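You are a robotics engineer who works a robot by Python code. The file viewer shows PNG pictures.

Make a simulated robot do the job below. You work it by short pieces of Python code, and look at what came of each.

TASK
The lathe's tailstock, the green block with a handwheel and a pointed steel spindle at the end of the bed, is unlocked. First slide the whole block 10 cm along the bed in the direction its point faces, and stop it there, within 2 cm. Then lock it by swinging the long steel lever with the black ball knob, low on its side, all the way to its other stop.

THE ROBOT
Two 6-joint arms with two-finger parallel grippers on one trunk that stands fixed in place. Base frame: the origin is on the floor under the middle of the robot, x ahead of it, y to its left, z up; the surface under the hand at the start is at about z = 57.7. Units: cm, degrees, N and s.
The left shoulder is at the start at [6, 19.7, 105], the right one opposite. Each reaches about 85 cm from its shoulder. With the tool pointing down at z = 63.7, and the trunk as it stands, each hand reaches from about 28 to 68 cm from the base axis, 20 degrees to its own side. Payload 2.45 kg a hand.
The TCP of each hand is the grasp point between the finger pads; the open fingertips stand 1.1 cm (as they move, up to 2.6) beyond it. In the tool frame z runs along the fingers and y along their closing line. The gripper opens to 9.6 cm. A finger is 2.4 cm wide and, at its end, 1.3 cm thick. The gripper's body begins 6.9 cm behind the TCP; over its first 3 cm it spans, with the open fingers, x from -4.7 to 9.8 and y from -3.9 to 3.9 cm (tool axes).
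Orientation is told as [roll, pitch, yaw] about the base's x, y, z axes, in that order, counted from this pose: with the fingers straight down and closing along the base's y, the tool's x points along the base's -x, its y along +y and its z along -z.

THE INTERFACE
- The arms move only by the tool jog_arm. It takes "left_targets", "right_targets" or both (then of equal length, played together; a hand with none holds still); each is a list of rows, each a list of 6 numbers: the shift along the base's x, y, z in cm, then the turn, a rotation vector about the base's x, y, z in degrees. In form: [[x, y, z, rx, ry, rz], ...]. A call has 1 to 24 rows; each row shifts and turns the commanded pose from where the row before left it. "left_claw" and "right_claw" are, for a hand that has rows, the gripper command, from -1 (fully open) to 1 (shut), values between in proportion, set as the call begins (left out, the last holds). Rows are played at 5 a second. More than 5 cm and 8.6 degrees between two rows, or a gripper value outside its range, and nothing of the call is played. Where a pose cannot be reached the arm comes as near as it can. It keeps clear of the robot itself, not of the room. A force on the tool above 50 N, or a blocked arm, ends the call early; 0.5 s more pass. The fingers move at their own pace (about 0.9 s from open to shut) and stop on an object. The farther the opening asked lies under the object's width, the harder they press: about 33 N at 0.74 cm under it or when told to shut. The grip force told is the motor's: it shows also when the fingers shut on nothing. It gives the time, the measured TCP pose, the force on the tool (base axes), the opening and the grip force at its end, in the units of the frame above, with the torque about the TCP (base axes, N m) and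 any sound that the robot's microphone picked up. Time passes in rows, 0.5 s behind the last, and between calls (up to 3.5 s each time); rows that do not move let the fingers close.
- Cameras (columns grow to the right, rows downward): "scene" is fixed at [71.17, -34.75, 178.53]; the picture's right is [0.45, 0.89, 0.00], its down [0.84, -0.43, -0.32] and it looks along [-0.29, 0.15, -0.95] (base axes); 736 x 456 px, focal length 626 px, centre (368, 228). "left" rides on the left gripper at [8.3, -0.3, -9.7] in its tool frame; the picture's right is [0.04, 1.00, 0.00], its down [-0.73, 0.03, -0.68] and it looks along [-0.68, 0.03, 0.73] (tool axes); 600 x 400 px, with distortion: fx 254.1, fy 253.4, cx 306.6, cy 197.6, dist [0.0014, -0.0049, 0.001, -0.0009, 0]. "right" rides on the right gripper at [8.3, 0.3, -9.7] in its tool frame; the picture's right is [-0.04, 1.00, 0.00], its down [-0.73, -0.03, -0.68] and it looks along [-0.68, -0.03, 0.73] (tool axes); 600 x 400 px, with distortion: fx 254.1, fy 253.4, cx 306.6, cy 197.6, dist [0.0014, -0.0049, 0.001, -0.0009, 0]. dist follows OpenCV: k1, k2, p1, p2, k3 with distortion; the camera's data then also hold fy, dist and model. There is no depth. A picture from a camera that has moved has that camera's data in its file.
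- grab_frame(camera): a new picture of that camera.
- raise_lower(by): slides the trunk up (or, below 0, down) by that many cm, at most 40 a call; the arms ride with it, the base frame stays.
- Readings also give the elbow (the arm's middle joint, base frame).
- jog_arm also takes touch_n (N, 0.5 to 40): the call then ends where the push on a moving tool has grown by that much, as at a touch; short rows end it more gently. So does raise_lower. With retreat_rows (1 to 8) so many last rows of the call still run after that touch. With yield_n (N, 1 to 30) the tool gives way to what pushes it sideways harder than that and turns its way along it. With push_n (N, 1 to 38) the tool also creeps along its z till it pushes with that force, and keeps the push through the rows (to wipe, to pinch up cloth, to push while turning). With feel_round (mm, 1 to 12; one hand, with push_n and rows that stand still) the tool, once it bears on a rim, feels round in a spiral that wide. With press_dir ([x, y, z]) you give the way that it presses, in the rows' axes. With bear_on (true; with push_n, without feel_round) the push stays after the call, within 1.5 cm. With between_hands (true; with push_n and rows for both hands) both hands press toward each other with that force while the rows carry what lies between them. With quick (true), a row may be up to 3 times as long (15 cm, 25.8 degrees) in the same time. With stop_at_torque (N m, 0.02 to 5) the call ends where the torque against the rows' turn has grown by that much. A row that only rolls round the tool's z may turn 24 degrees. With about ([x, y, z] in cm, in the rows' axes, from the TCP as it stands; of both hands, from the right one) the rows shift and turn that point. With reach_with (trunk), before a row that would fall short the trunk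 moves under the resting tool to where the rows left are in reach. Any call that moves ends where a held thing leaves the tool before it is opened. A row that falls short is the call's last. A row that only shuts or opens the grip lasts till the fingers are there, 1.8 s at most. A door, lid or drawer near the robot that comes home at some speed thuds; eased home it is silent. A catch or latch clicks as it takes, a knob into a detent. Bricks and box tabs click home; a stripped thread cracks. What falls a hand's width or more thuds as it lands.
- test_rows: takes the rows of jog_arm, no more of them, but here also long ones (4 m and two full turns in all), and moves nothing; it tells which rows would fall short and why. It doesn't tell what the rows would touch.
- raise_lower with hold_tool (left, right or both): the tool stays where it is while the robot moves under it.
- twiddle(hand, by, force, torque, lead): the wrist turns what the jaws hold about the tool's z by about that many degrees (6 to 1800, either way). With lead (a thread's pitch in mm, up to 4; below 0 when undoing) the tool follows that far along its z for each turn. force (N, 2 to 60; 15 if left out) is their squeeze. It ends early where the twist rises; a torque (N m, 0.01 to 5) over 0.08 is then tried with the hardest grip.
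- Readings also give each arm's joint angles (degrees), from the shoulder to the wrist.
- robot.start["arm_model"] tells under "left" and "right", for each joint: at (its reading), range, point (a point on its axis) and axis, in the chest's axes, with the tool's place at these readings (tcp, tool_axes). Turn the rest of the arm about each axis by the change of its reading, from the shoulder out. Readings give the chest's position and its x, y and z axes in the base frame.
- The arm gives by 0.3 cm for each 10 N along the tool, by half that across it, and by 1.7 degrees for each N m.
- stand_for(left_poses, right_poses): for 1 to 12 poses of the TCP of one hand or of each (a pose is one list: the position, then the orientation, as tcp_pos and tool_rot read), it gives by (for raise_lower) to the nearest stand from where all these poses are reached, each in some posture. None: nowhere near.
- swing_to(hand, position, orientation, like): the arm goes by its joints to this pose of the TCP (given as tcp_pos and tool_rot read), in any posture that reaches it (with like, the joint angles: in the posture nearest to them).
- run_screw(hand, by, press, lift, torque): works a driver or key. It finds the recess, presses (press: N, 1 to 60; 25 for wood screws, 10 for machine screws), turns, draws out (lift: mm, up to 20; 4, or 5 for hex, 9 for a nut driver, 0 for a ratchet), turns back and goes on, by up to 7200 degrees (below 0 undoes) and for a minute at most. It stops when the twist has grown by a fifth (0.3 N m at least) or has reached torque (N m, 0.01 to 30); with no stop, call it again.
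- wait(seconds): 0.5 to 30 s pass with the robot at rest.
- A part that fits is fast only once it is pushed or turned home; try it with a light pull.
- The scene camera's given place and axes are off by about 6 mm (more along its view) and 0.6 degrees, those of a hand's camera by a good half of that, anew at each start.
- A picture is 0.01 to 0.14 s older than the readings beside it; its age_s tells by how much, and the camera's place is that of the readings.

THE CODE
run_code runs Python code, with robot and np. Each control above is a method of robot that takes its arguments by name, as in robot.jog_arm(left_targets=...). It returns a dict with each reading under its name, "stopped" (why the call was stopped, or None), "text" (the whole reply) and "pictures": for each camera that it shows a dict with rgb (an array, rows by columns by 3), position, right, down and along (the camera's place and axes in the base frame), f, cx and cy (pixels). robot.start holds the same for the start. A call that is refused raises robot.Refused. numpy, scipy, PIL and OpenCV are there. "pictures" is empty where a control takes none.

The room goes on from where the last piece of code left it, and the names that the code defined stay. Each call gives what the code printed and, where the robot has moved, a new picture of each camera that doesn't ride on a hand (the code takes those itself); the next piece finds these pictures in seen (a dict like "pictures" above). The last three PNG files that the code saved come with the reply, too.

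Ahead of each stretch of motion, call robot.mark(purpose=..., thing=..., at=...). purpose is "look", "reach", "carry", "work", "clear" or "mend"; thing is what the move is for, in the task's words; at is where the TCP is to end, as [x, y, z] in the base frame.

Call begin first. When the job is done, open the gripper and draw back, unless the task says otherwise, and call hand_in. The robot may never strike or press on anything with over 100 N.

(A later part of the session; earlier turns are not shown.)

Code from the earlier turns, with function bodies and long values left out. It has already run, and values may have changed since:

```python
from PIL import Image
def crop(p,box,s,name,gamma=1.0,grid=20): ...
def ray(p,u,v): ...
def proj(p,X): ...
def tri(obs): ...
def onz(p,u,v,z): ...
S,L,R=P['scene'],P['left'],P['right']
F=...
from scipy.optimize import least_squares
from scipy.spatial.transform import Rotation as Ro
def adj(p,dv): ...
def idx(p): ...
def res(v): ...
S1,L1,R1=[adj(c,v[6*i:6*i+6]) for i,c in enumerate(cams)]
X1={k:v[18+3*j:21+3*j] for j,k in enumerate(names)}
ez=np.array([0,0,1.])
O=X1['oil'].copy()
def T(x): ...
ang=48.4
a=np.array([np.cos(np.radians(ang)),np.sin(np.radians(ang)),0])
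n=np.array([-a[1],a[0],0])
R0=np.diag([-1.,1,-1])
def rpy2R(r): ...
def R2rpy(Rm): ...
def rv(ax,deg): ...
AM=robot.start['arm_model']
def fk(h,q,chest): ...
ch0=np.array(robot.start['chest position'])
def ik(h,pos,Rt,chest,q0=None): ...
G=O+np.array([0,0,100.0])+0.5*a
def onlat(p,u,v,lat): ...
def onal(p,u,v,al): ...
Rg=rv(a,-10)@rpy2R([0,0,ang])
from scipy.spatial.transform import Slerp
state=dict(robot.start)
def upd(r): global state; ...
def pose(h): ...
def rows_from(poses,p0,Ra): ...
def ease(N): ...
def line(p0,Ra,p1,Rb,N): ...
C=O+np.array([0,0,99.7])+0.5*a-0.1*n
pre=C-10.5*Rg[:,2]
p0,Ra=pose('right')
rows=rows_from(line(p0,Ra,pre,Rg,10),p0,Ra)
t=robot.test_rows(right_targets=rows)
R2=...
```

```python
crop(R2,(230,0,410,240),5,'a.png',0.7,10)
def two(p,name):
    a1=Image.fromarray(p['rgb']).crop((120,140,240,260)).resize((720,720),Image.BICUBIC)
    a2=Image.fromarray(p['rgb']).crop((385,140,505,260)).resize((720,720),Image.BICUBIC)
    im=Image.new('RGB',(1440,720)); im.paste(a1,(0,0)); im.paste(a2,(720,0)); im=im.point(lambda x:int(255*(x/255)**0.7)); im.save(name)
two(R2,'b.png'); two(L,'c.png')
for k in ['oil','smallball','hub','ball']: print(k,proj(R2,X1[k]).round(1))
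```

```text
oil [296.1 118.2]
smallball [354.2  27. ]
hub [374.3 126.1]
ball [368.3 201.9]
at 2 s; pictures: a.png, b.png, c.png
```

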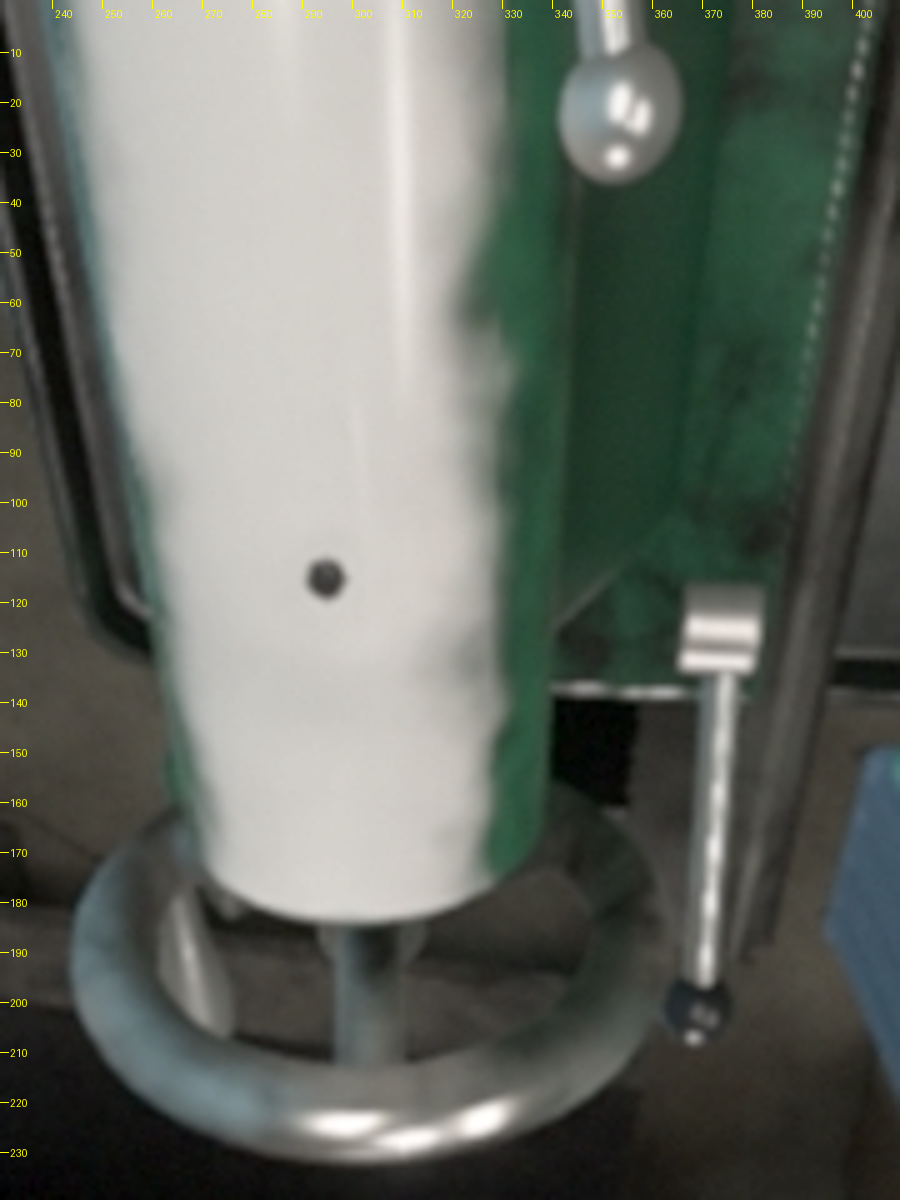

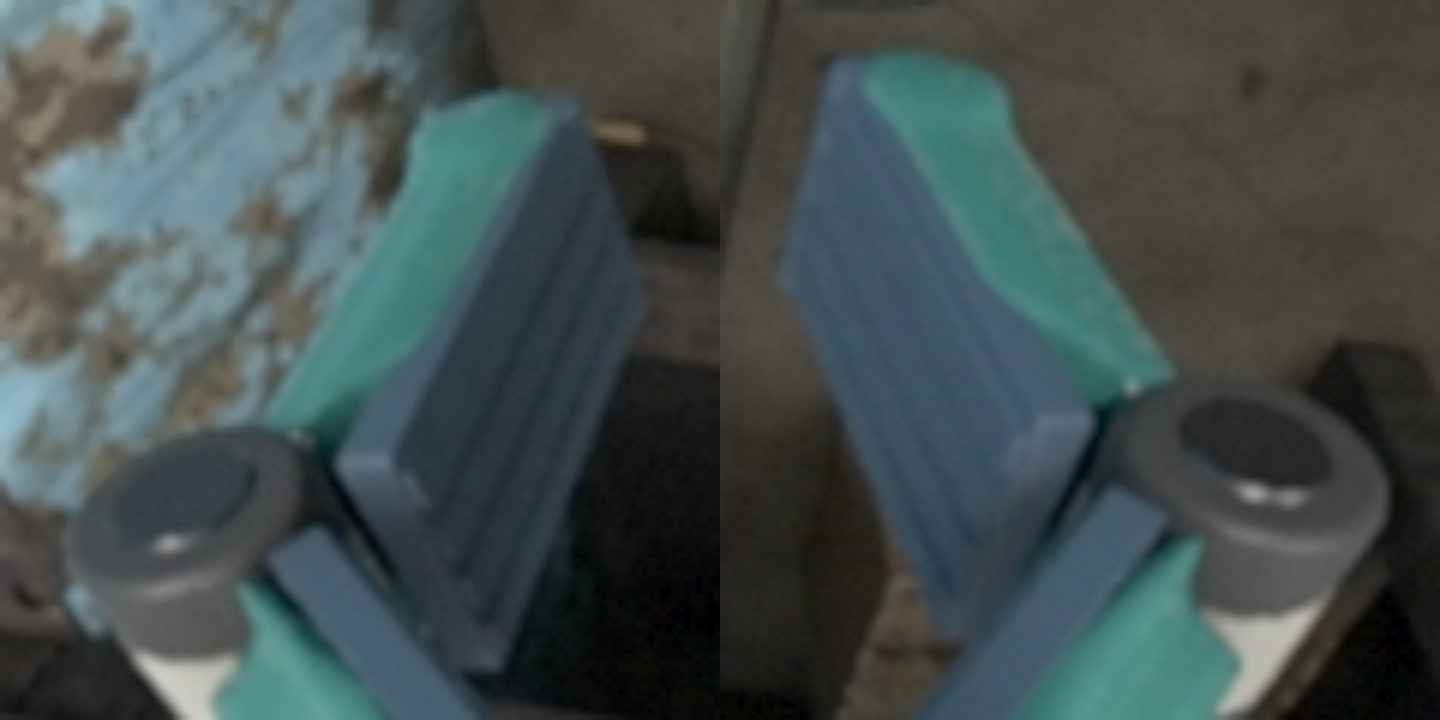

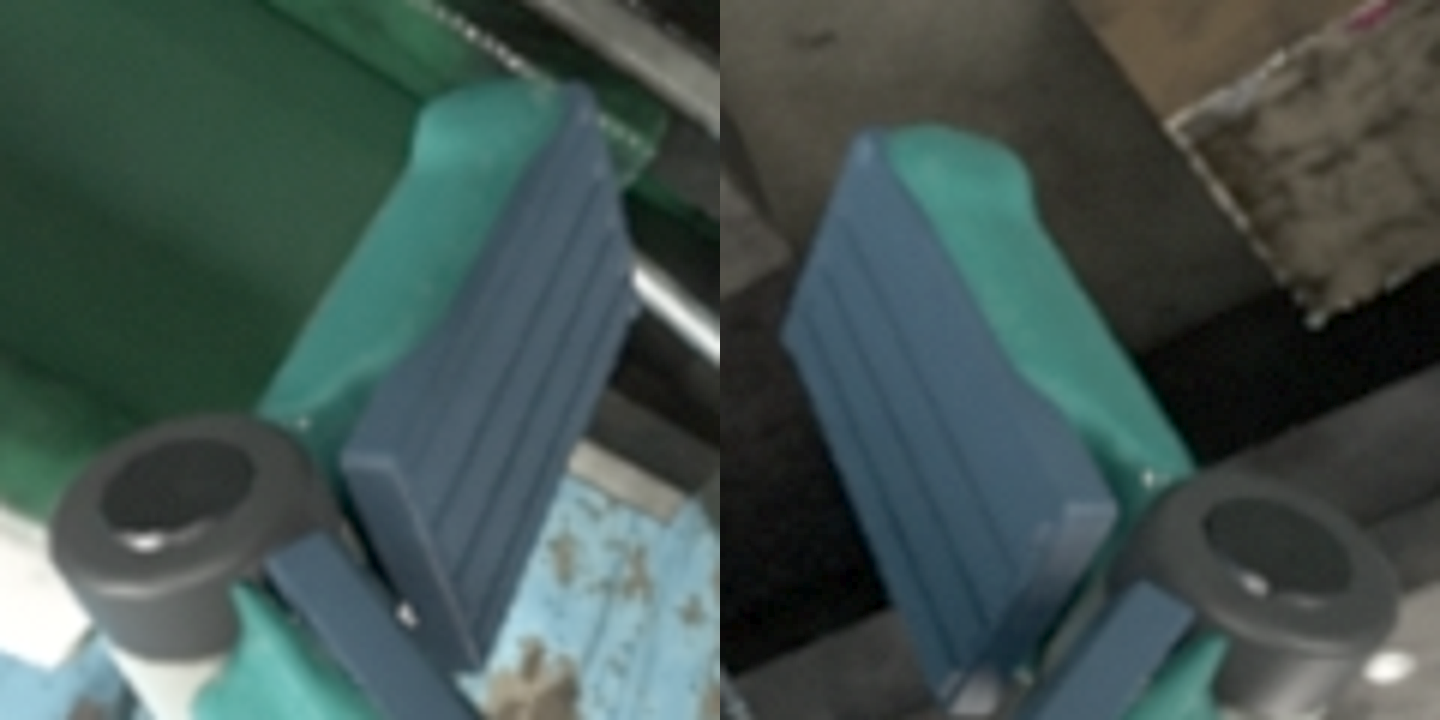

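```python
def adjc(p,dv):
    B=np.array([p['right'],p['down'],p['along']]).T
    return adj(p,np.r_[B@dv[:3],B@dv[3:6]])
camid={id(S):0,id(L):1,id(R):2,id(R2):2}
F['oil'].append((R2,(294.7,115.2))); F['smallball'].append((R2,(353.6,22.3))); F['hub'].append((R2,(373.9,125.2))); F['ball'].append((R2,(369.0,201.6)))
F['hub'][0]=(S,(421.5,354.3))
FF={'disc':{'R':[(149.8,222.2),(474.0,213.3)],'L':[(148.8,220.5),(477.5,230.8)]},
'far':{'R':[(227,188.7),(394.8,185.3)],'L':[(225.8,189.5),(394.8,195.3)]},
'base':{'R':[(175.8,216.2),(446.2,208.7)],'L':[(176.7,215.8),(450.3,224.2)]},
'near':{'R':[(214.8,156.2),(403.2,150)],'L':[(216.5,154.2),(407.8,161.7)]}}
f0={'disc':[1.7,6,-3.5],'far':[-1.2,4.8,1.1],'base':[1.2,5.3,-2.7],'near':[1.2,4.8,1.1]}
tp={'R':(R,np.array(robot.start['right_tcp_pos']),rpy2R(robot.start['right_tool_rot'])),'L':(L,np.array(robot.start['left_tcp_pos']),rpy2R(robot.start['left_tool_rot']))}
def BA(F,Xi):
    names=list(F.keys()); nf=len(names)
    def res(v):
        r=[]
        for j,k in enumerate(names):
            Xp=v[18+3*j:21+3*j]
            for p,uv in F[k]:
                i=camid[id(p)]
                r+=list((proj(adjc(p,v[6*i:6*i+6]),Xp)-uv)/(0.6 if k.rstrip('2') in('oil','smallball','ball','smallhub','hub') else 1.5))
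        for j,k in enumerate(FF):
            w=v[18+3*nf+3*j:21+3*nf+3*j]
            for h,i in(('L',1),('R',2)):
                p,t,Rm=tp[h]; c=adjc(p,v[6*i:6*i+6])
                for s,uv in zip((-1,1),FF[k][h]):
                    r+=list((proj(c,t+Rm@(w*[1,s,1]))-uv)/(0.8 if k=='disc' else 1.2))
            r+=list((w-f0[k])/(0.25 if k in('far','near') else 2))
        r+=list(v[:3]/0.45)+list(v[3:6]/0.4)
        for i in (1,2): r+=list(v[6*i:6*i+3]/0.25)+list(v[6*i+3:6*i+6]/0.25)
        return np.array(r)
    v0=np.concatenate([np.zeros(18)]+[Xi[k] for k in names]+[f0[k] for k in FF])
    sol=least_squares(res,v0); v=sol.x
    print(v[:18].reshape(3,6).round(2), sol.cost); print(v[18+3*nf:].reshape(-1,3).round(2))
    return v[:18].reshape(3,6),{k:v[18+3*j:21+3*j] for j,k in enumerate(names)}
CV,X2=BA(F,X1)
for k in X2: print(k,X2[k].round(2),T(X2[k]),[np.round(proj(adjc(p,CV[camid[id(p)]]),X2[k])-uv,1) for p,uv in F[k]])
R2c=adjc(R2,CV[2]);S2=adjc(S,CV[0])
# barrel silhouettes
def dist_axis(p,uv,lat,z,an):
    d_=np.array([np.cos(np.radians(an)),np.sin(np.radians(an)),0]); o,d=ray(p,*uv); c=np.cross(d,d_);c/=np.linalg.norm(c)
    return abs((O+lat*n+z*ez-o)@c)
sil=[(R2c,(262,140)),(R2c,(339.7,145)),(R2c,(240,15)),(R2c,(343,60)),(R2c,(253,85)),(R2c,(340.5,120)),(S2,(250,325)),(S2,(398,363.5)),(S2,(250,382)),(S2,(388,420))]
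s=least_squares(lambda w:[dist_axis(p,uv,*w[:3])-w[3] for p,uv in sil]+[(w[1]+w[3]-X2['oil'][2])],[0,99.7,48.4,3]); print(s.x,s.fun.round(2))
```

```text
[[ 0.11  0.44 -0.17 -0.39  0.26 -0.4 ]
 [-0.26  0.01  0.06 -0.03 -0.25 -0.19]
 [-0.24  0.2  -0.11  0.04 -0.01 -0.03]] 7.633407020679333
[[ 1.6   5.87 -3.6 ]
 [-1.06  4.8   1.21]
 [ 1.46  5.1  -3.2 ]
 [ 1.28  4.8   1.16]]
oil [ 64.4  -33.27 103.02] [ -0.13  -0.29 103.02] [array([-0.1,  0.4]), array([-0.1, -0.1]), array([0. , 0.2]), array([0.3, 0. ])]
smallball [ 58.06 -35.   103.82] [ -5.63   3.31 103.82] [array([-0. , -0.2]), array([-0.,  0.]), array([-0. , -0.2]), array([-0.1,  0.1])]
smallhub [ 55.8  -39.05 103.58] [-10.17   2.3  103.58] [array([-0.1,  0. ]), array([ 0.1, -0. ])]
tip [ 49.   -51.19  99.54] [-23.75  -0.67  99.54] [array([0.4, 0. ]), array([-0.4, -0. ])]
ball [ 71.95 -13.31  89.72] [19.81  7.31 89.72] [array([ 0.1, -0.3]), array([0. , 0.2]), array([-0.2, -0.3])]
hub [ 65.02 -22.23  86.6 ] [ 8.53  6.57 86.6 ] [array([ 0., -0.]), array([0.2, 0.1]), array([-0.1, -0.2])]
basecorner [ 54.13 -32.32  83.26] [-6.24  8.02 83.26] [array([0.9, 0.6]), array([-0.8, -0.5]), array([ 0.3, -0.2])]
bedend [72.61 -7.24 80.04] [24.78 10.85 80.04] [array([-0.4,  0. ]), array([0.5, 0.3])]
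wheelhandle [ 78.23 -25.62  98.  ] [14.77 -5.56 98.  ] [array([ 0.3, -0.2]), array([-0.5,  0. ])]
[-0.68844621 99.68592008 48.96885159  3.3780786 ] [ 0.1   0.03  0.01 -0.01  0.    0.   -0.04  0.04 -0.07 -0.02  0.04]
at 2 s; pictures: none, as the robot has not moved
```

```python
for a_,b_ in [((150,297),(520,398.5)),((150,373),(295,413.5)),((330,322),(445,354))]:
    A=onz(S2,*a_,80.2);B=onz(S2,*b_,80.2); d=B-A; print(T(A),T(B),np.degrees(np.arctan2(d[1],d[0])))
A=onz(R2c,402,5,83.26);B=onz(R2c,388,90,83.26); d=B-A;print(T(A),T(B),np.degrees(np.arctan2(d[1],d[0])))
s=least_squares(lambda w:[dist_axis(p,uv,w[0],w[1],48.8)-w[2] for p,uv in sil[:6]]+[(w[1]+w[2]-X2['oil'][2])],[0,99.7,3]); print(s.x,s.fun.round(2))
from PIL import ImageDraw
def W(al,lat,z): return O+al*a+lat*n+z*ez
def overlay(p,box,s,curves,name,gamma=0.7):
    crop(p,box,s,name,gamma,10); im=Image.open(name); d=ImageDraw.Draw(im)
    for c in curves:
        pts=[tuple((proj(p,x)-box[:2]+0.5)*s) for x in c]
        if len(pts)>1: d.line(pts,fill=(255,0,0),width=1)
        else: d.ellipse([pts[0][0]-3,pts[0][1]-3,pts[0][0]+3,pts[0][1]+3],outline=(255,0,0))
    im.save(name)
th=np.linspace(0,2*np.pi,60)
lat0,z0,r0=s.x
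cur=[[W(al,lat0+0.007*al+r0*np.cos(t),z0+r0*np.sin(t)) for t in th] for al in(-14.4,-7,-3,0,3,6.1)]+[[W(9.1,lat0+6*np.cos(t),z0+6*np.sin(t)) for t in th]]
overlay(R2c,(220,0,410,240),5,cur,'a.png'); overlay(S2,(150,290,550,456),4,cur,'b.png')
```

```text
[-35.01   4.9   80.2 ] [24.9   4.97 80.2 ] 48.47123215514965
[-30.64  -6.2   80.2 ] [-7.43 -6.07 80.2 ] 48.7161519497313
[-6.23  8.59 80.2 ] [12.39  8.49 80.2 ] 48.09747502847341
[-4.2   7.93 83.26] [ 5.04  8.02 83.26] 48.95453180124958
[-0.72344016 99.60102759  3.41889906] [ 0.05  0.03 -0.02 -0.03 -0.03 -0.    0.  ]
at 2 s; pictures: a.png, b.png
```

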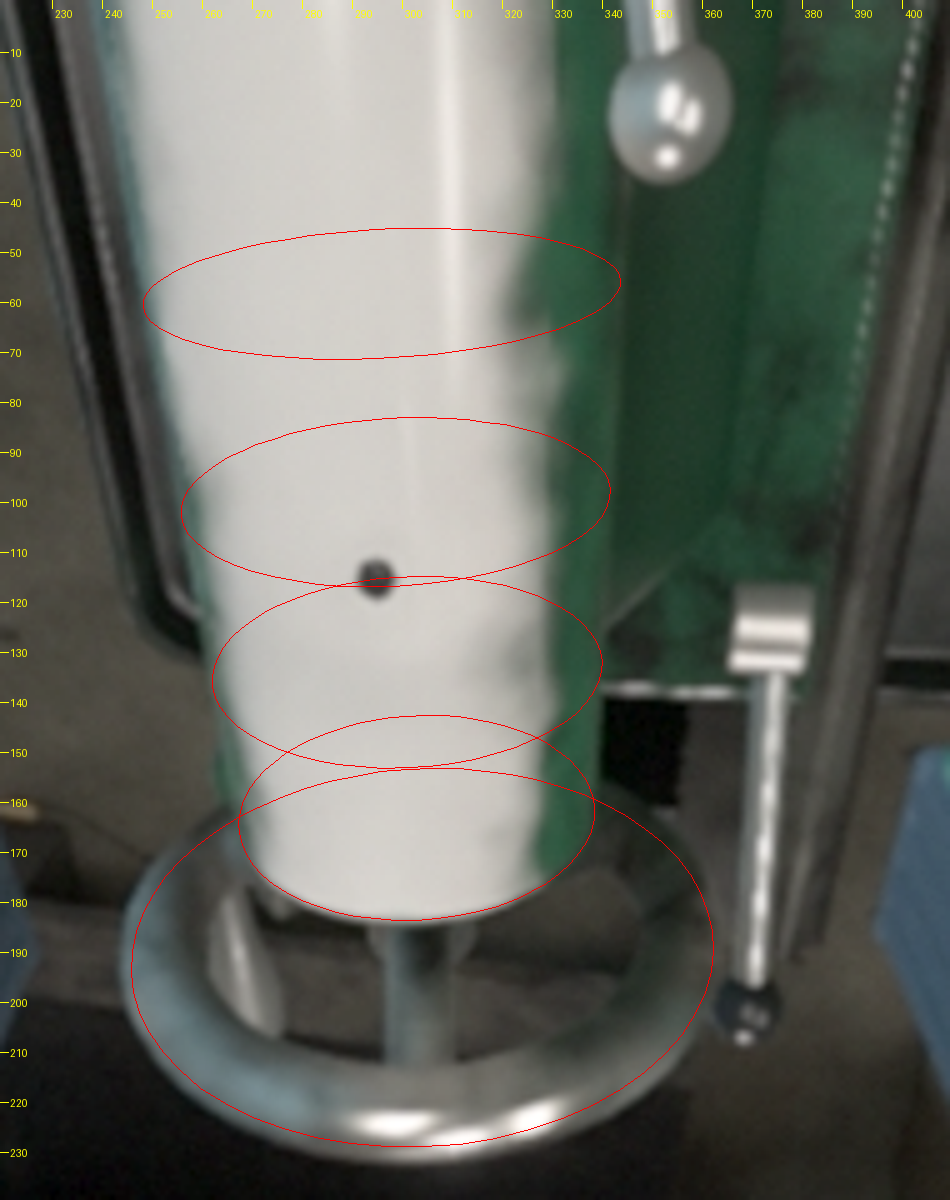

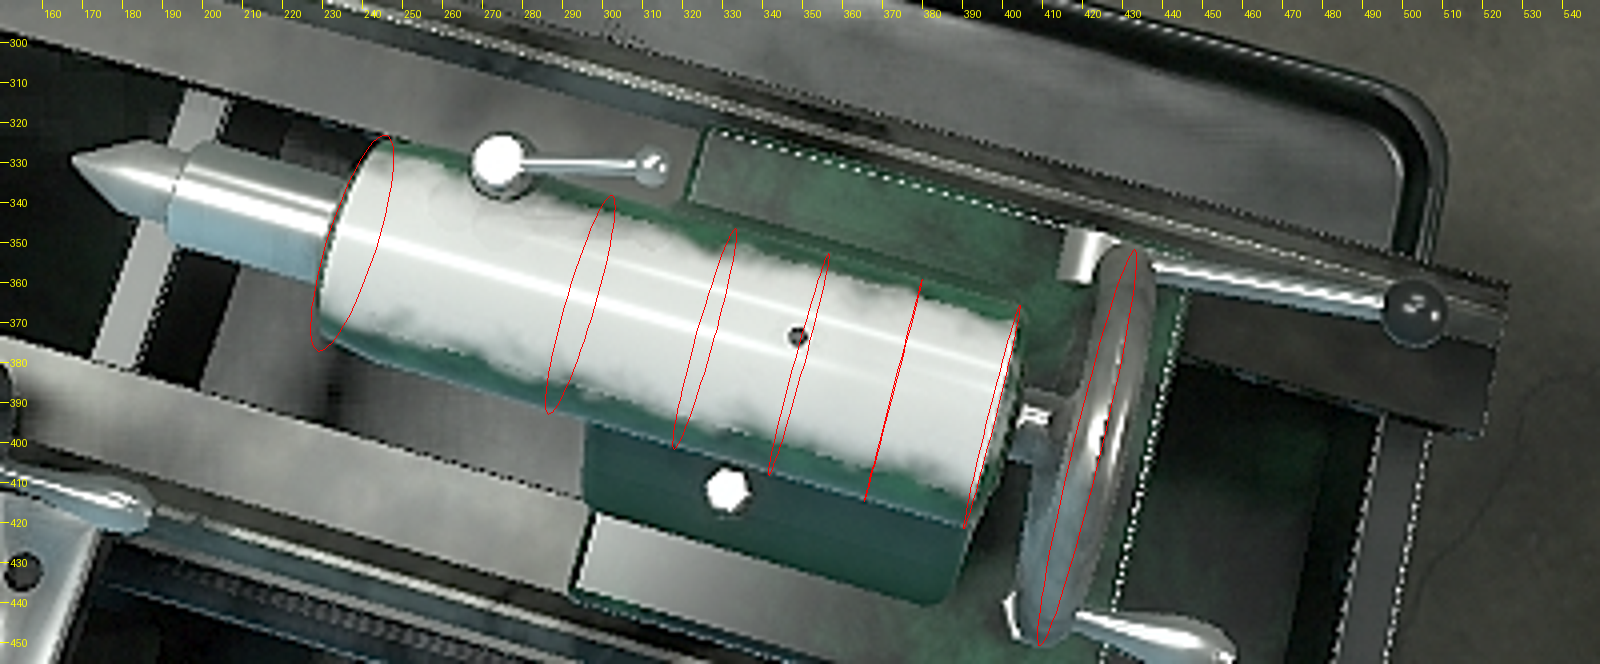

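```python
C=W(0.5,-0.65,99.6)-0.2*Rg[:,2]
p0,Ra=pose('right')
rows=rows_from(line(p0,Ra,C,Rg,7),p0,Ra)
robot.mark(purpose='reach',thing='tailstock',at=[float(x) for x in C])
r=upd(robot.jog_arm(right_targets=rows)); print(C, r['stopped'], r['right_tcp_pos'], r['right_tool_rot'], r['right_wrist_force'])
if r['stopped'] is None and np.linalg.norm(r['right_wrist_force'])<5:
    r=upd(robot.jog_arm(right_targets=[[0]*6],right_claw=1)); print(r['text'])
R3=robot.grab_frame(camera='right')['pictures']['right']
crop(R3,(0,0,600,400),2,'a.png',0.7,20)
```

```text
[ 65.06076741 -33.01307356  99.79696155] None [64.87, -33.03, 100.17] [-10.0, -0.1, 48.4] [-1.1, 0.1, 0.0]
clock: 6.3
left_tcp_pos: [43.9, -2.36, 116.7]
left_tool_rot: [0.0, 0.1, 0.1]
left_wrist_force: [0.0, -0.1, 0.1]
left_mean force: [0.16, 0.03, 0.12]
left_ft_torque: [-0.01, 0.0, 0.0]
left_grip_width: 9.6
left_finger_force: 0.0
left_joint angles: [-40.6, 32.7, 0.0, 68.3, -15.1, 92.3, 41.7]
left_elbow: [22.1, 15.83, 134.7]
right_tcp_pos: [65.2, -33.01, 100.21]
right_tool_rot: [-10.3, -0.1, 48.4]
right_wrist_force: [3.5, -2.6, 1.9]
right_mean force: [2.61, -1.51, 1.31]
right_ft_torque: [-0.1, -0.05, -0.08]
right_grip_width: 6.6
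right_finger_force: 32.3
right_joint angles: [4.3, 48.5, 0.0, 48.0, -26.8, 74.5, -48.9]
right_elbow: [33.42, -28.46, 122.69]
right joints allow a turn about the tool's z of: [220.0, -120.0]
trunk travel left (down, up): [-52.5, 6.5]
chest position: [0.1, -0.03, 104.77]
chest axes: [[1.0, 0.0, -0.001], [0.0, 1.0, 0.0002], [0.001, -0.0002, 1.0]]
at 6 s; pictures: scene, a.png
```

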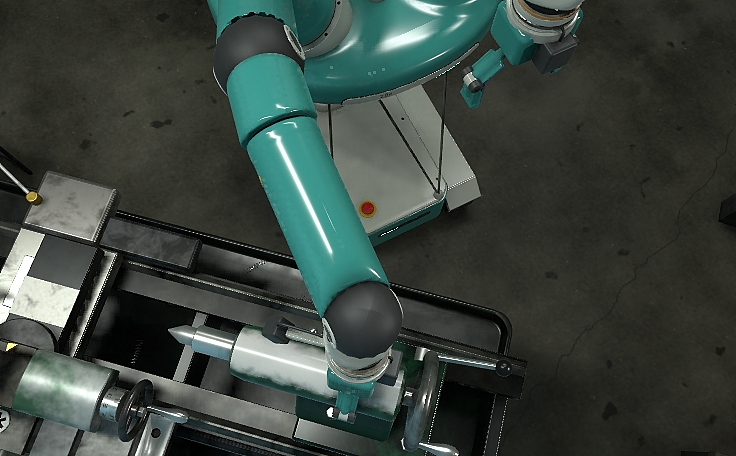

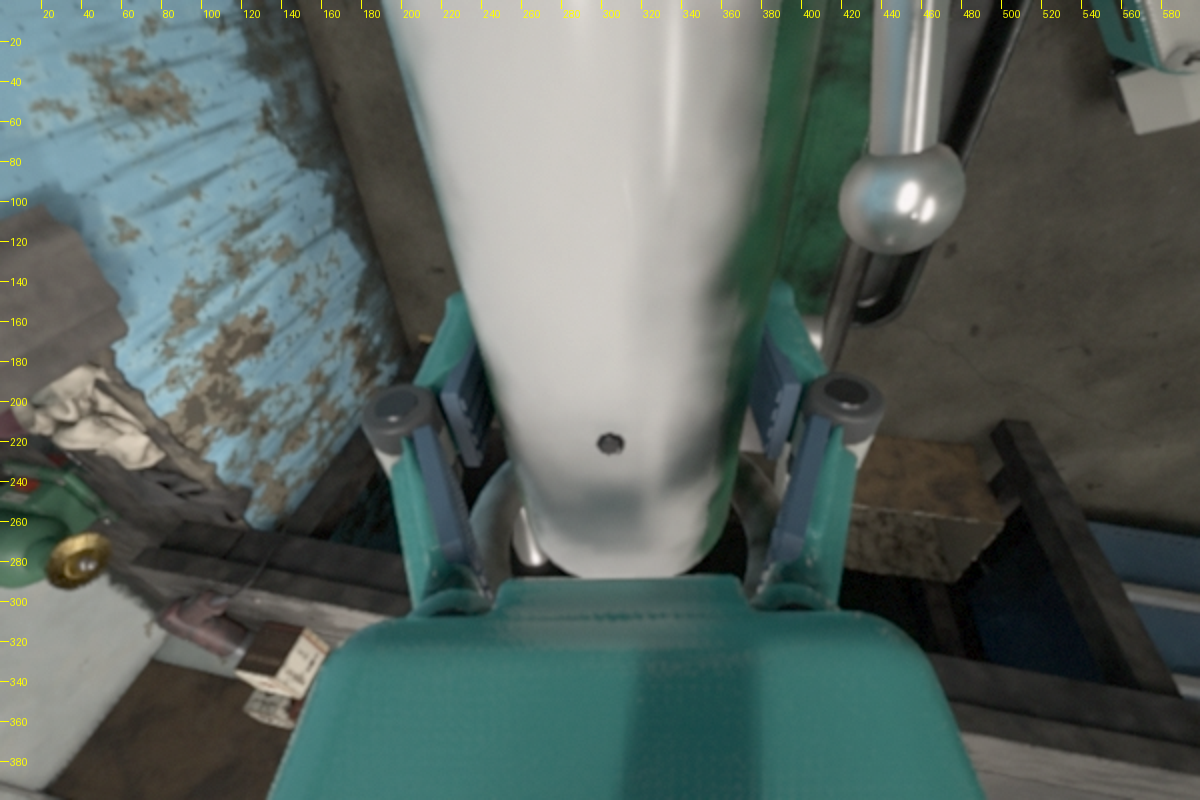

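```python
b=np.array([np.cos(np.radians(48.6)),np.sin(np.radians(48.6)),0])
p0,Ra=pose('right'); pg=p0.copy()
tgt=p0-10.2*b
rows=rows_from(line(p0,Ra,tgt,Ra,14),p0,Ra)
print(robot.test_rows(right_targets=rows)['text'])
robot.mark(purpose='work',thing='tailstock',at=[float(x) for x in tgt])
r=upd(robot.jog_arm(right_targets=rows)); print(r['text'])
d=np.array(r['right_tcp_pos'])-pg; print('moved',d@b,d@n,d[2]); f=np.array(r['right_wrist_force']); print(f@b,f@n,f[2])
R4=robot.grab_frame(camera='right')['pictures']['right']
S4=robot.grab_frame(camera='scene')['pictures']['scene']
crop(R4,(0,0,600,400),2,'a.png',0.7,20)
crop(S4,(60,260,460,456),4,'b.png',0.6,20)
```

```text
every row is in reach
clock: 9.6
left_tcp_pos: [43.98, -2.17, 116.55]
left_tool_rot: [-0.1, 0.2, 0.0]
left_wrist_force: [-0.3, 0.0, 0.8]
left_ft_torque: [-0.03, 0.01, 0.03]
left_grip_width: 9.6
left_finger_force: 0.1
left_joint angles: [-40.6, 32.7, 0.0, 68.2, -15.1, 92.4, 41.7]
left_elbow: [21.93, 15.93, 134.36]
right_tcp_pos: [59.08, -39.99, 100.1]
right_tool_rot: [-10.9, -0.9, 48.7]
right_wrist_force: [15.9, 12.7, 1.5]
right_ft_torque: [0.04, -0.15, 0.15]
right_grip_width: 6.6
right_finger_force: 31.9
right_joint angles: [12.4, 34.7, 0.0, 68.9, -26.5, 63.3, -53.4]
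right_elbow: [27.44, -32.9, 127.18]
right joints allow a turn about the tool's z of: [220.0, -110.0]
trunk travel left (down, up): [-52.5, 6.5]
chest position: [0.25, -0.01, 104.84]
chest axes: [[1.0, 0.0001, -0.0025], [-0.0001, 1.0, -0.0012], [0.0025, 0.0012, 1.0]]
moved -9.283003881801363 -0.057680650461630734 -0.10999999999999943
20.0412692429529 -3.4581267382431893 1.5
at 10 s; pictures: scene, a.png, b.png
```

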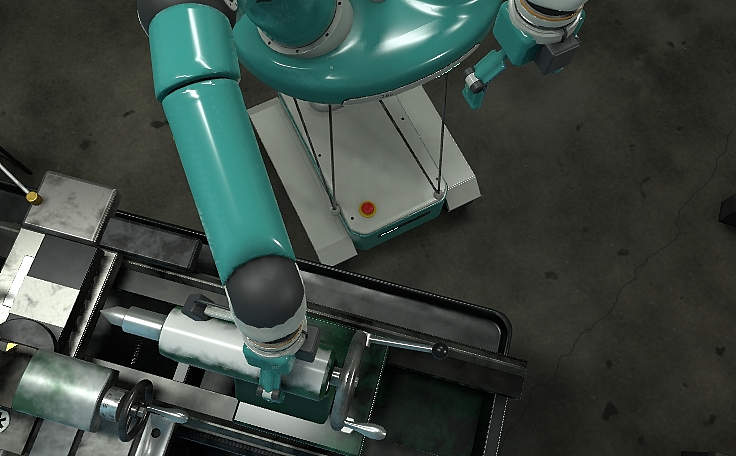

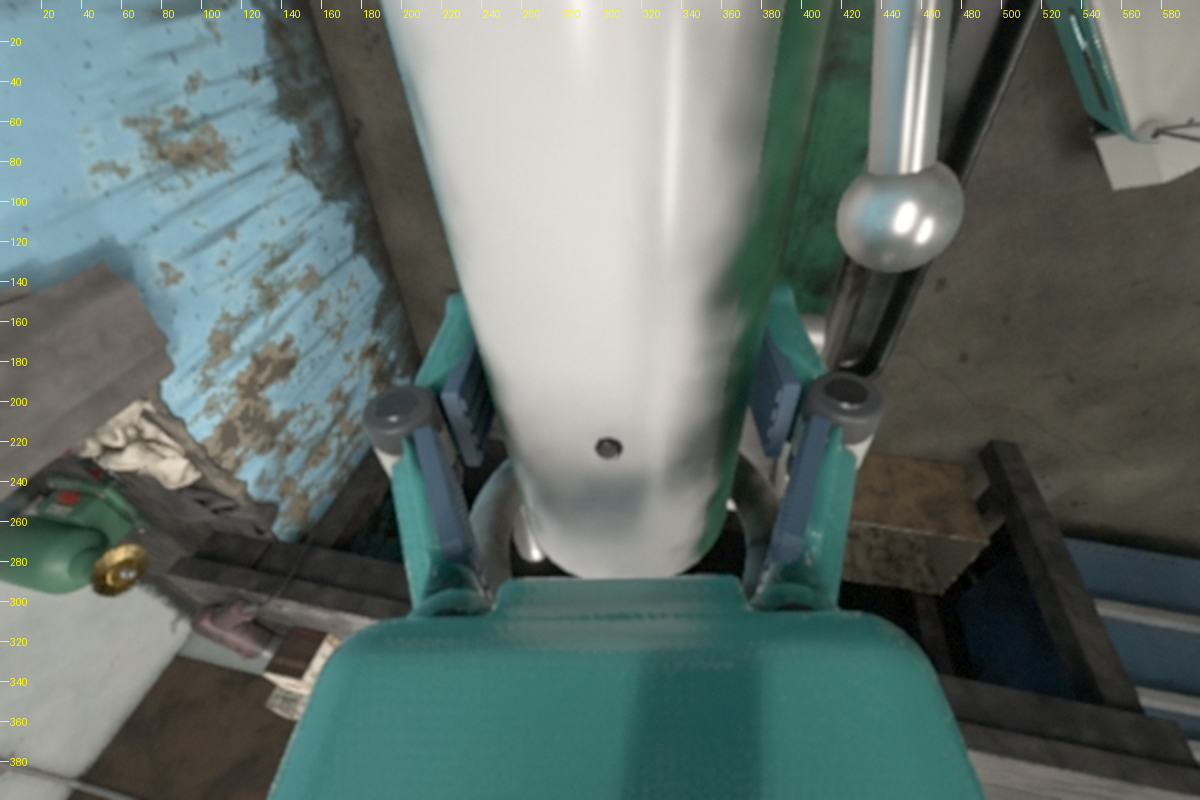

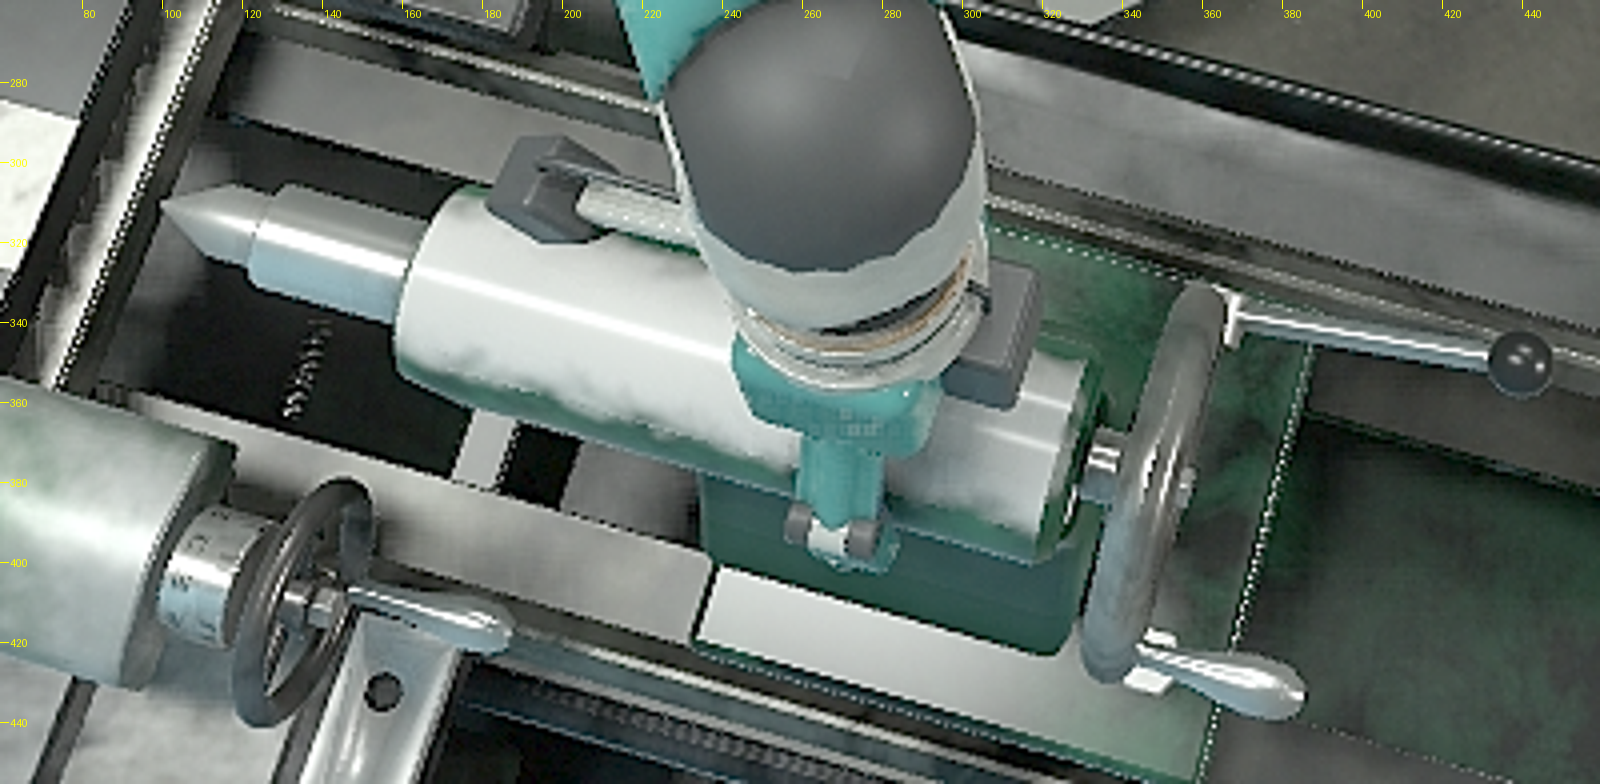

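```python
print(T(onz(S2,99.7,311,X2['tip'][2]))-T(X2['tip']), T(onz(S2,439.7,350.3,X2['ball'][2]))-T(X2['ball']))
print(T(onz(S2,99.7,311,X2['tip'][2]))-T(onz(S2,167.5,329.25,X2['tip'][2])))
dl=X2['ball']-X2['hub']; print('lever',T(X2['hub']),T(X2['ball']),np.linalg.norm(dl),np.degrees(np.arctan2(dl[2],dl@b)))
print('ball dia',16.5/626.4*((X2['ball']-S2['position'])@S2['along']))
L4=robot.grab_frame(camera='left')['pictures']['left']
crop(L4,(0,40,320,290),4,'a.png',0.6,20)
```

```text
[-9.18 -0.1   0.  ] [-9.11  0.01  0.  ]
[-9.13 -0.08  0.  ]
lever [ 8.53  6.57 86.6 ] [19.81  7.31 89.72] 11.725980077122903 15.488829668487286
ball dia 2.299444014193171
at 10 s; pictures: a.png
```

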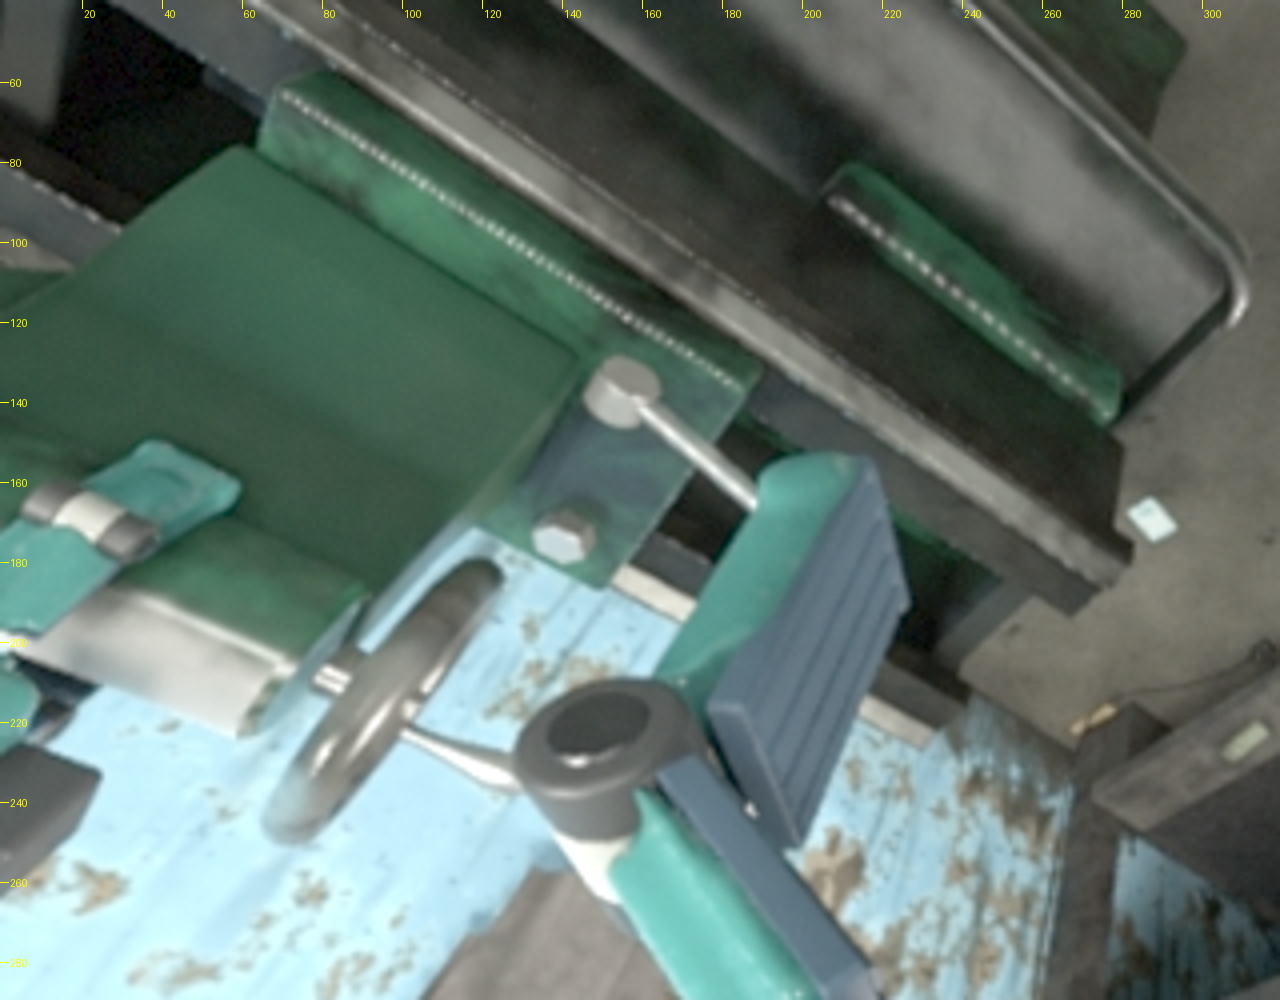

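```python
m=np.array([-b[1],b[0],0])   # lateral, toward the robot's side
H=X2['hub']-10*b; B0=X2['ball']-10*b
rad=np.hypot((B0-H)@b,(B0-H)[2]); Hc=H+((B0-H)@m)*m; th0=np.degrees(np.arctan2((B0-H)[2],(B0-H)@b))
print(H,B0,rad,th0)
def er(t): return np.cos(np.radians(t))*b+np.sin(np.radians(t))*ez
def Rlev(t,sg):
    z=-m; x=sg*er(t); return np.array([x,np.cross(z,x),z]).T
chest=np.array(state['chest position'])
for sg in (1,-1):
  for seed in ([-40,30,0,90,0,-45,0],[-40,30,0,90,0,-45,100],[-40,30,0,90,0,-45,-100],[-40,30,0,90,-150,45,0],[-40,30,0,90,150,45,0]):
    q=seed; out=[]
    for t,off in ((th0,10),(th0,1.4),(45,1.4),(75,1.4),(105,1.4),(90,10)):
        q,e=ik('left',Hc+rad*er(t)+off*m,Rlev(t,sg),chest,q); out.append(np.r_[q[[0,1,3,4,5,6]],e].round(0).astype(int).tolist())
    print(sg,out)
```

```text
[ 58.40597914 -29.73563726  86.59572774] [ 65.33948441 -20.81070939  89.72155177] 11.704992134950142 15.488829668487282
1 [[-20, 71, 107, -20, -75, -120, 0], [-24, 78, 85, -18, -61, -115, 0], [-29, 72, 90, -12, -59, -147, 0], [-35, 69, 92, -10, -57, -172, 2], [-35, 67, 83, -38, -37, -172, 8], [-34, 59, 112, -18, -63, -172, 6]]
1 [[-20, 71, 107, 160, 75, 60, 0], [-24, 78, 85, 162, 61, 65, 0], [-28, 72, 89, 164, 59, 35, 1], [-33, 69, 91, 164, 57, 7, 2], [-37, 71, 90, 164, 58, -22, 4], [-34, 62, 114, 164, 72, -12, 3]]
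1 [[-20, 71, 107, -20, -75, -120, 0], [-24, 78, 85, -18, -61, -115, 0], [-29, 72, 90, -12, -59, -147, 0], [-35, 69, 92, -10, -57, -172, 2], [-35, 67, 83, -38, -37, -172, 8], [-34, 59, 112, -18, -63, -172, 6]]
1 [[-35, 71, 108, -164, 75, 54, 6], [-34, 77, 85, -164, 58, 49, 6], [-38, 71, 89, -164, 56, 20, 5], [-43, 69, 91, -164, 57, -8, 3], [-48, 71, 90, -164, 59, -37, 2], [-47, 62, 114, -164, 73, -18, 3]]
1 [[-20, 71, 107, 160, 75, 60, 0], [-24, 78, 85, 162, 61, 65, 0], [-28, 72, 89, 164, 59, 35, 1], [-33, 69, 91, 164, 57, 7, 2], [-37, 71, 90, 164, 58, -22, 4], [-34, 62, 114, 164, 72, -12, 3]]
-1 [[-20, 71, 107, -20, -75, 60, 0], [-24, 78, 85, -18, -60, 65, 0], [-29, 72, 90, -12, -59, 34, 0], [-37, 69, 93, -3, -59, 1, 0], [-44, 71, 92, 5, -60, -32, 0], [-41, 62, 115, 1, -74, -15, 0]]
-1 [[-20, 71, 107, -20, -75, 60, 0], [-24, 78, 85, -18, -60, 65, 0], [-29, 72, 90, -12, -59, 34, 0], [-37, 69, 93, -3, -59, 1, 0], [-44, 71, 92, 5, -60, -32, 0], [-41, 62, 115, 1, -74, -15, 0]]
-1 [[-20, 71, 107, -20, -75, 60, 0], [-24, 78, 85, -18, -60, 65, 0], [-29, 72, 90, -12, -59, 34, 0], [-37, 69, 93, -3, -59, 1, 0], [-44, 71, 92, 5, -60, -32, 0], [-41, 62, 115, 1, -74, -15, 0]]
-1 [[-35, 71, 108, -164, 75, -126, 6], [-34, 77, 85, -164, 58, -131, 6], [-38, 71, 89, -164, 56, -160, 5], [-43, 70, 93, -164, 62, -172, 6], [-49, 74, 94, -164, 70, -172, 13], [-48, 65, 115, -164, 81, -172, 8]]
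-1 [[-20, 71, 107, 160, 75, -120, 0], [-24, 78, 85, 162, 61, -115, 0], [-28, 72, 89, 164, 59, -145, 1], [-33, 69, 91, 164, 57, -172, 2], [-35, 67, 83, 142, 37, -172, 8], [-34, 59, 112, 162, 63, -172, 6]]
at 10 s; pictures: none, as the robot has not moved
```

```python
p0,Ra=pose('right')
robot.mark(purpose='work',thing='tailstock',at=[float(x) for x in p0-0.85*b])
rows=[[float(x) for x in np.r_[-s*b,0,0,0]] for s in (0.3,0.3,0.25)]
r=upd(robot.jog_arm(right_targets=rows)); print(r['stopped'],r['right_tcp_pos'],r['right_tool_rot'],r['right_wrist_force'])
d=np.array(r['right_tcp_pos'])-pg; print('moved',d@b,d@n,d[2])
S5=robot.grab_frame(camera='scene')['pictures']['scene']
crop(S5,(60,260,460,456),4,'b.png',0.6,20)
# joint path of the left hand
chest=np.array(state['chest position'])
q0=np.array(state['left_joint angles'])
for off in (10,13):
    q1,e=ik('left',B0+off*m,Rlev(th0,-1),chest,[-20,71,0,107,-20,-75,60]); print(off,q1.round(0))
    for s in np.linspace(0,1,11):
        p,Rm,pts=fk('left',q0+(q1-q0)*s,chest); print(round(s,1),p.round(1),T(p),Rm[:,2].round(2))
```

```text
None [58.53, -40.61, 100.25] [-11.2, -0.8, 48.8] [13.6, 14.9, -0.5]
moved -10.111794270900253 -0.058025952531828295 0.04000000000000625
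10 [-20.  71.   0. 107. -20. -75.  60.]
0.0 [ 43.9  -2.3 116.8] [  9.43  35.56 116.82] [ 0.  0. -1.]
0.1 [ 48.5  -5.8 111.9] [  9.84  29.8  111.88] [ 0.11 -0.1  -0.99]
0.2 [ 52.5  -9.  107.3] [ 10.11  24.78 107.29] [ 0.22 -0.21 -0.95]
0.3 [ 55.7 -11.7 103.1] [ 10.22  20.57 103.12] [ 0.32 -0.31 -0.9 ]
0.4 [ 58.1 -13.9  99.5] [10.16 17.24 99.46] [ 0.4  -0.41 -0.82]
0.5 [ 59.8 -15.7  96.4] [ 9.98 14.83 96.35] [ 0.48 -0.51 -0.71]
0.6 [ 60.7 -16.8  93.8] [ 9.73 13.39 93.85] [ 0.55 -0.59 -0.59]
0.7 [ 60.9 -17.3  92. ] [ 9.51 12.92 91.96] [ 0.61 -0.65 -0.46]
0.8 [ 60.5 -17.   90.7] [ 9.39 13.42 90.68] [ 0.66 -0.68 -0.31]
0.9 [ 59.4 -16.   90. ] [ 9.46 14.88 89.95] [ 0.71 -0.69 -0.16]
1.0 [ 57.8 -14.2  89.7] [ 9.78 17.28 89.72] [ 0.75 -0.66 -0.  ]
13 [-19.  70.   0. 114. -21. -80.  58.]
0.0 [ 43.9  -2.3 116.8] [  9.43  35.56 116.82] [ 0.  0. -1.]
0.1 [ 48.5  -5.7 111.6] [  9.95  29.91 111.64] [ 0.11 -0.1  -0.99]
0.2 [ 52.4  -8.6 106.8] [ 10.3   25.06 106.82] [ 0.22 -0.21 -0.95]
0.3 [ 55.4 -11.2 102.5] [ 10.44  21.09 102.46] [ 0.32 -0.31 -0.9 ]
0.4 [ 57.7 -13.2  98.6] [10.38 18.05 98.64] [ 0.4  -0.41 -0.82]
0.5 [ 59.  -14.8  95.4] [10.14 15.98 95.44] [ 0.48 -0.51 -0.72]
0.6 [ 59.6 -15.7  92.9] [ 9.82 14.91 92.93] [ 0.54 -0.59 -0.6 ]
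0.7 [ 59.5 -16.   91.1] [ 9.51 14.82 91.13] [ 0.6  -0.65 -0.46]
0.8 [ 58.7 -15.6  90. ] [ 9.33 15.71 90.04] [ 0.66 -0.69 -0.31]
0.9 [ 57.4 -14.3  89.6] [ 9.39 17.54 89.59] [ 0.7  -0.69 -0.16]
1.0 [ 55.6 -12.2  89.7] [ 9.76 20.28 89.72] [ 0.75 -0.66  0.  ]
at 11 s; pictures: scene, b.png
```

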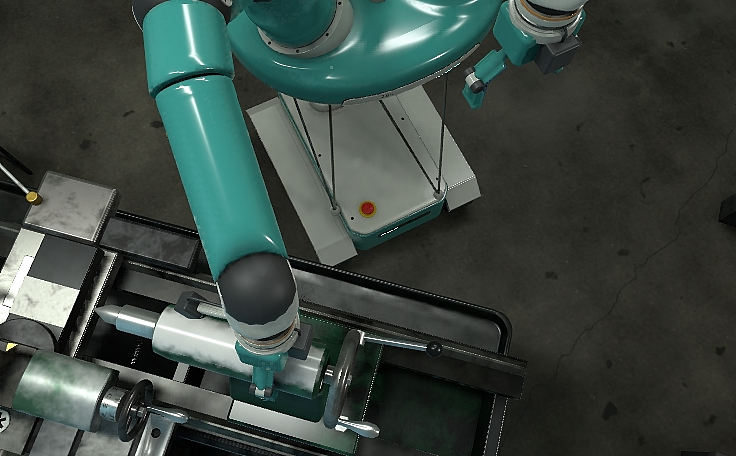

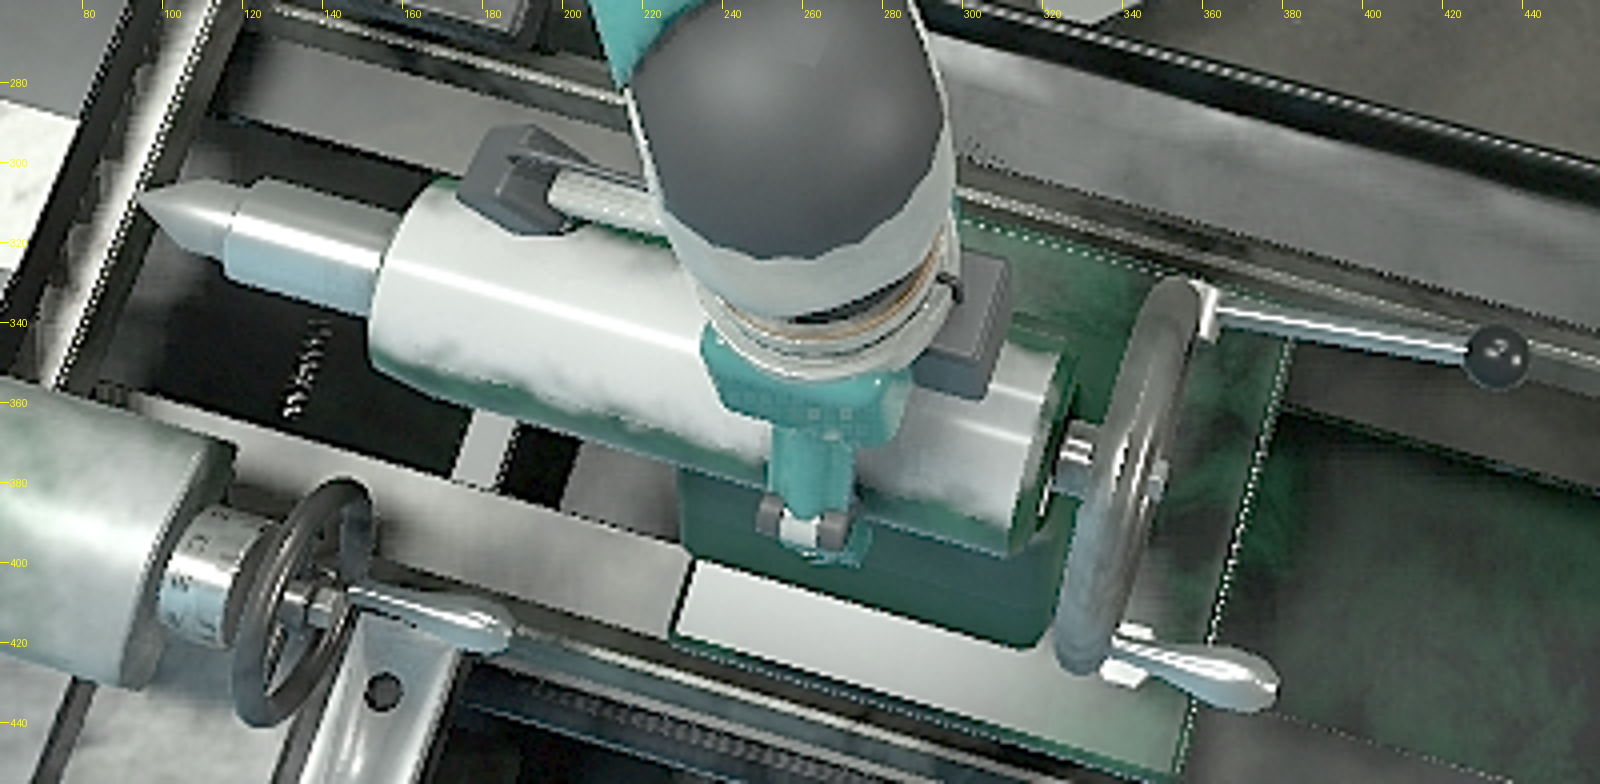

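```python
print(T(onz(S2,93.5,309.3,X2['tip'][2]))-T(onz(S2,167.5,329.25,X2['tip'][2])), T(onz(S2,433.7,348.5,X2['ball'][2]))-T(X2['ball']))
p0,Ra=pose('right'); up=-Rg[:,2]
steps=[0.4*b,0.3*b,0.1*b+0.8*up,2.2*up,3*up,3*up+0.3*m,2.6*up+1.0*m,1.6*up+1.8*m,0.7*up+1.8*m,0.2*up+1.0*m]
rows=[[float(x) for x in np.r_[s,0,0,0]] for s in steps]
end=p0+np.sum(steps,0)
t=robot.test_rows(right_targets=rows)['text']; print(t,end)
assert t.startswith('every row')
robot.mark(purpose='clear',thing='tailstock',at=[float(x) for x in end])
r=upd(robot.jog_arm(right_targets=rows,right_claw=-1)); print(r['stopped'],r['right_tcp_pos'],r['right_tool_rot'],r['right_wrist_force'],r['right_grip_width'])
assert r['stopped'] is None
chest=np.array(state['chest position'])
Rl=Rlev(th0,-1); preL=B0+12*m
q1,e=ik('left',preL,Rl,chest,[-20,71,0,107,-20,-75,60]); print(R2rpy(Rl),q1)
robot.mark(purpose='reach',thing='long steel lever with the black ball knob',at=[float(x) for x in B0+1.4*m])
r=upd(robot.swing_to(hand='left',position=[float(x) for x in preL],orientation=[float(x) for x in R2rpy(Rl)],like=[float(x) for x in q1])); print(r['text'])
L6=robot.grab_frame(camera='left')['pictures']['left']
R6=robot.grab_frame(camera='right')['pictures']['right']
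S6=robot.grab_frame(camera='scene')['pictures']['scene']
crop(L6,(0,0,600,400),2,'a.png',0.7,20)
crop(R6,(0,0,600,400),2,'b.png',0.7,20)
```

```text
[-9.97 -0.08  0.  ] [-9.99  0.03  0.  ]
every row is in reach [ 52.80245594 -34.4825881  114.13578932]
None [51.99, -35.23, 113.9] [-10.1, 0.2, 48.4] [0.9, -0.6, 0.4] 9.57
[-90.         -15.48882967  48.6       ] [-18.94671178  70.15800537   0.         110.89792537 -20.59729227
 -77.84863625  58.82808805]
clock: 18.1
left_tcp_pos: [56.35, -12.81, 89.73]
left_tool_rot: [-89.6, -15.4, 48.5]
left_wrist_force: [-0.8, -1.5, -0.4]
left_ft_torque: [0.04, 0.0, -0.05]
left_grip_width: 9.6
left_finger_force: 0.1
left_joint angles: [-19.1, 69.6, 0.0, 111.4, -20.5, -77.6, 58.9]
left_elbow: [36.97, 12.82, 116.23]
right_tcp_pos: [52.0, -35.23, 113.89]
right_tool_rot: [-10.0, 0.2, 48.4]
right_wrist_force: [-0.2, 0.3, 0.1]
right_ft_torque: [0.01, -0.02, 0.01]
right_grip_width: 9.57
right_finger_force: 0.1
right_joint angles: [2.2, 19.4, 0.0, 71.4, -26.6, 80.8, -49.5]
right_elbow: [20.47, -30.66, 133.91]
trunk travel left (down, up): [-52.5, 6.5]
chest position: [-0.01, 0.0, 104.88]
chest axes: [[1.0, 0.0, -0.0007], [0.0, 1.0, 0.0], [0.0007, 0.0, 1.0]]
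at 18 s; pictures: scene, a.png, b.png
```

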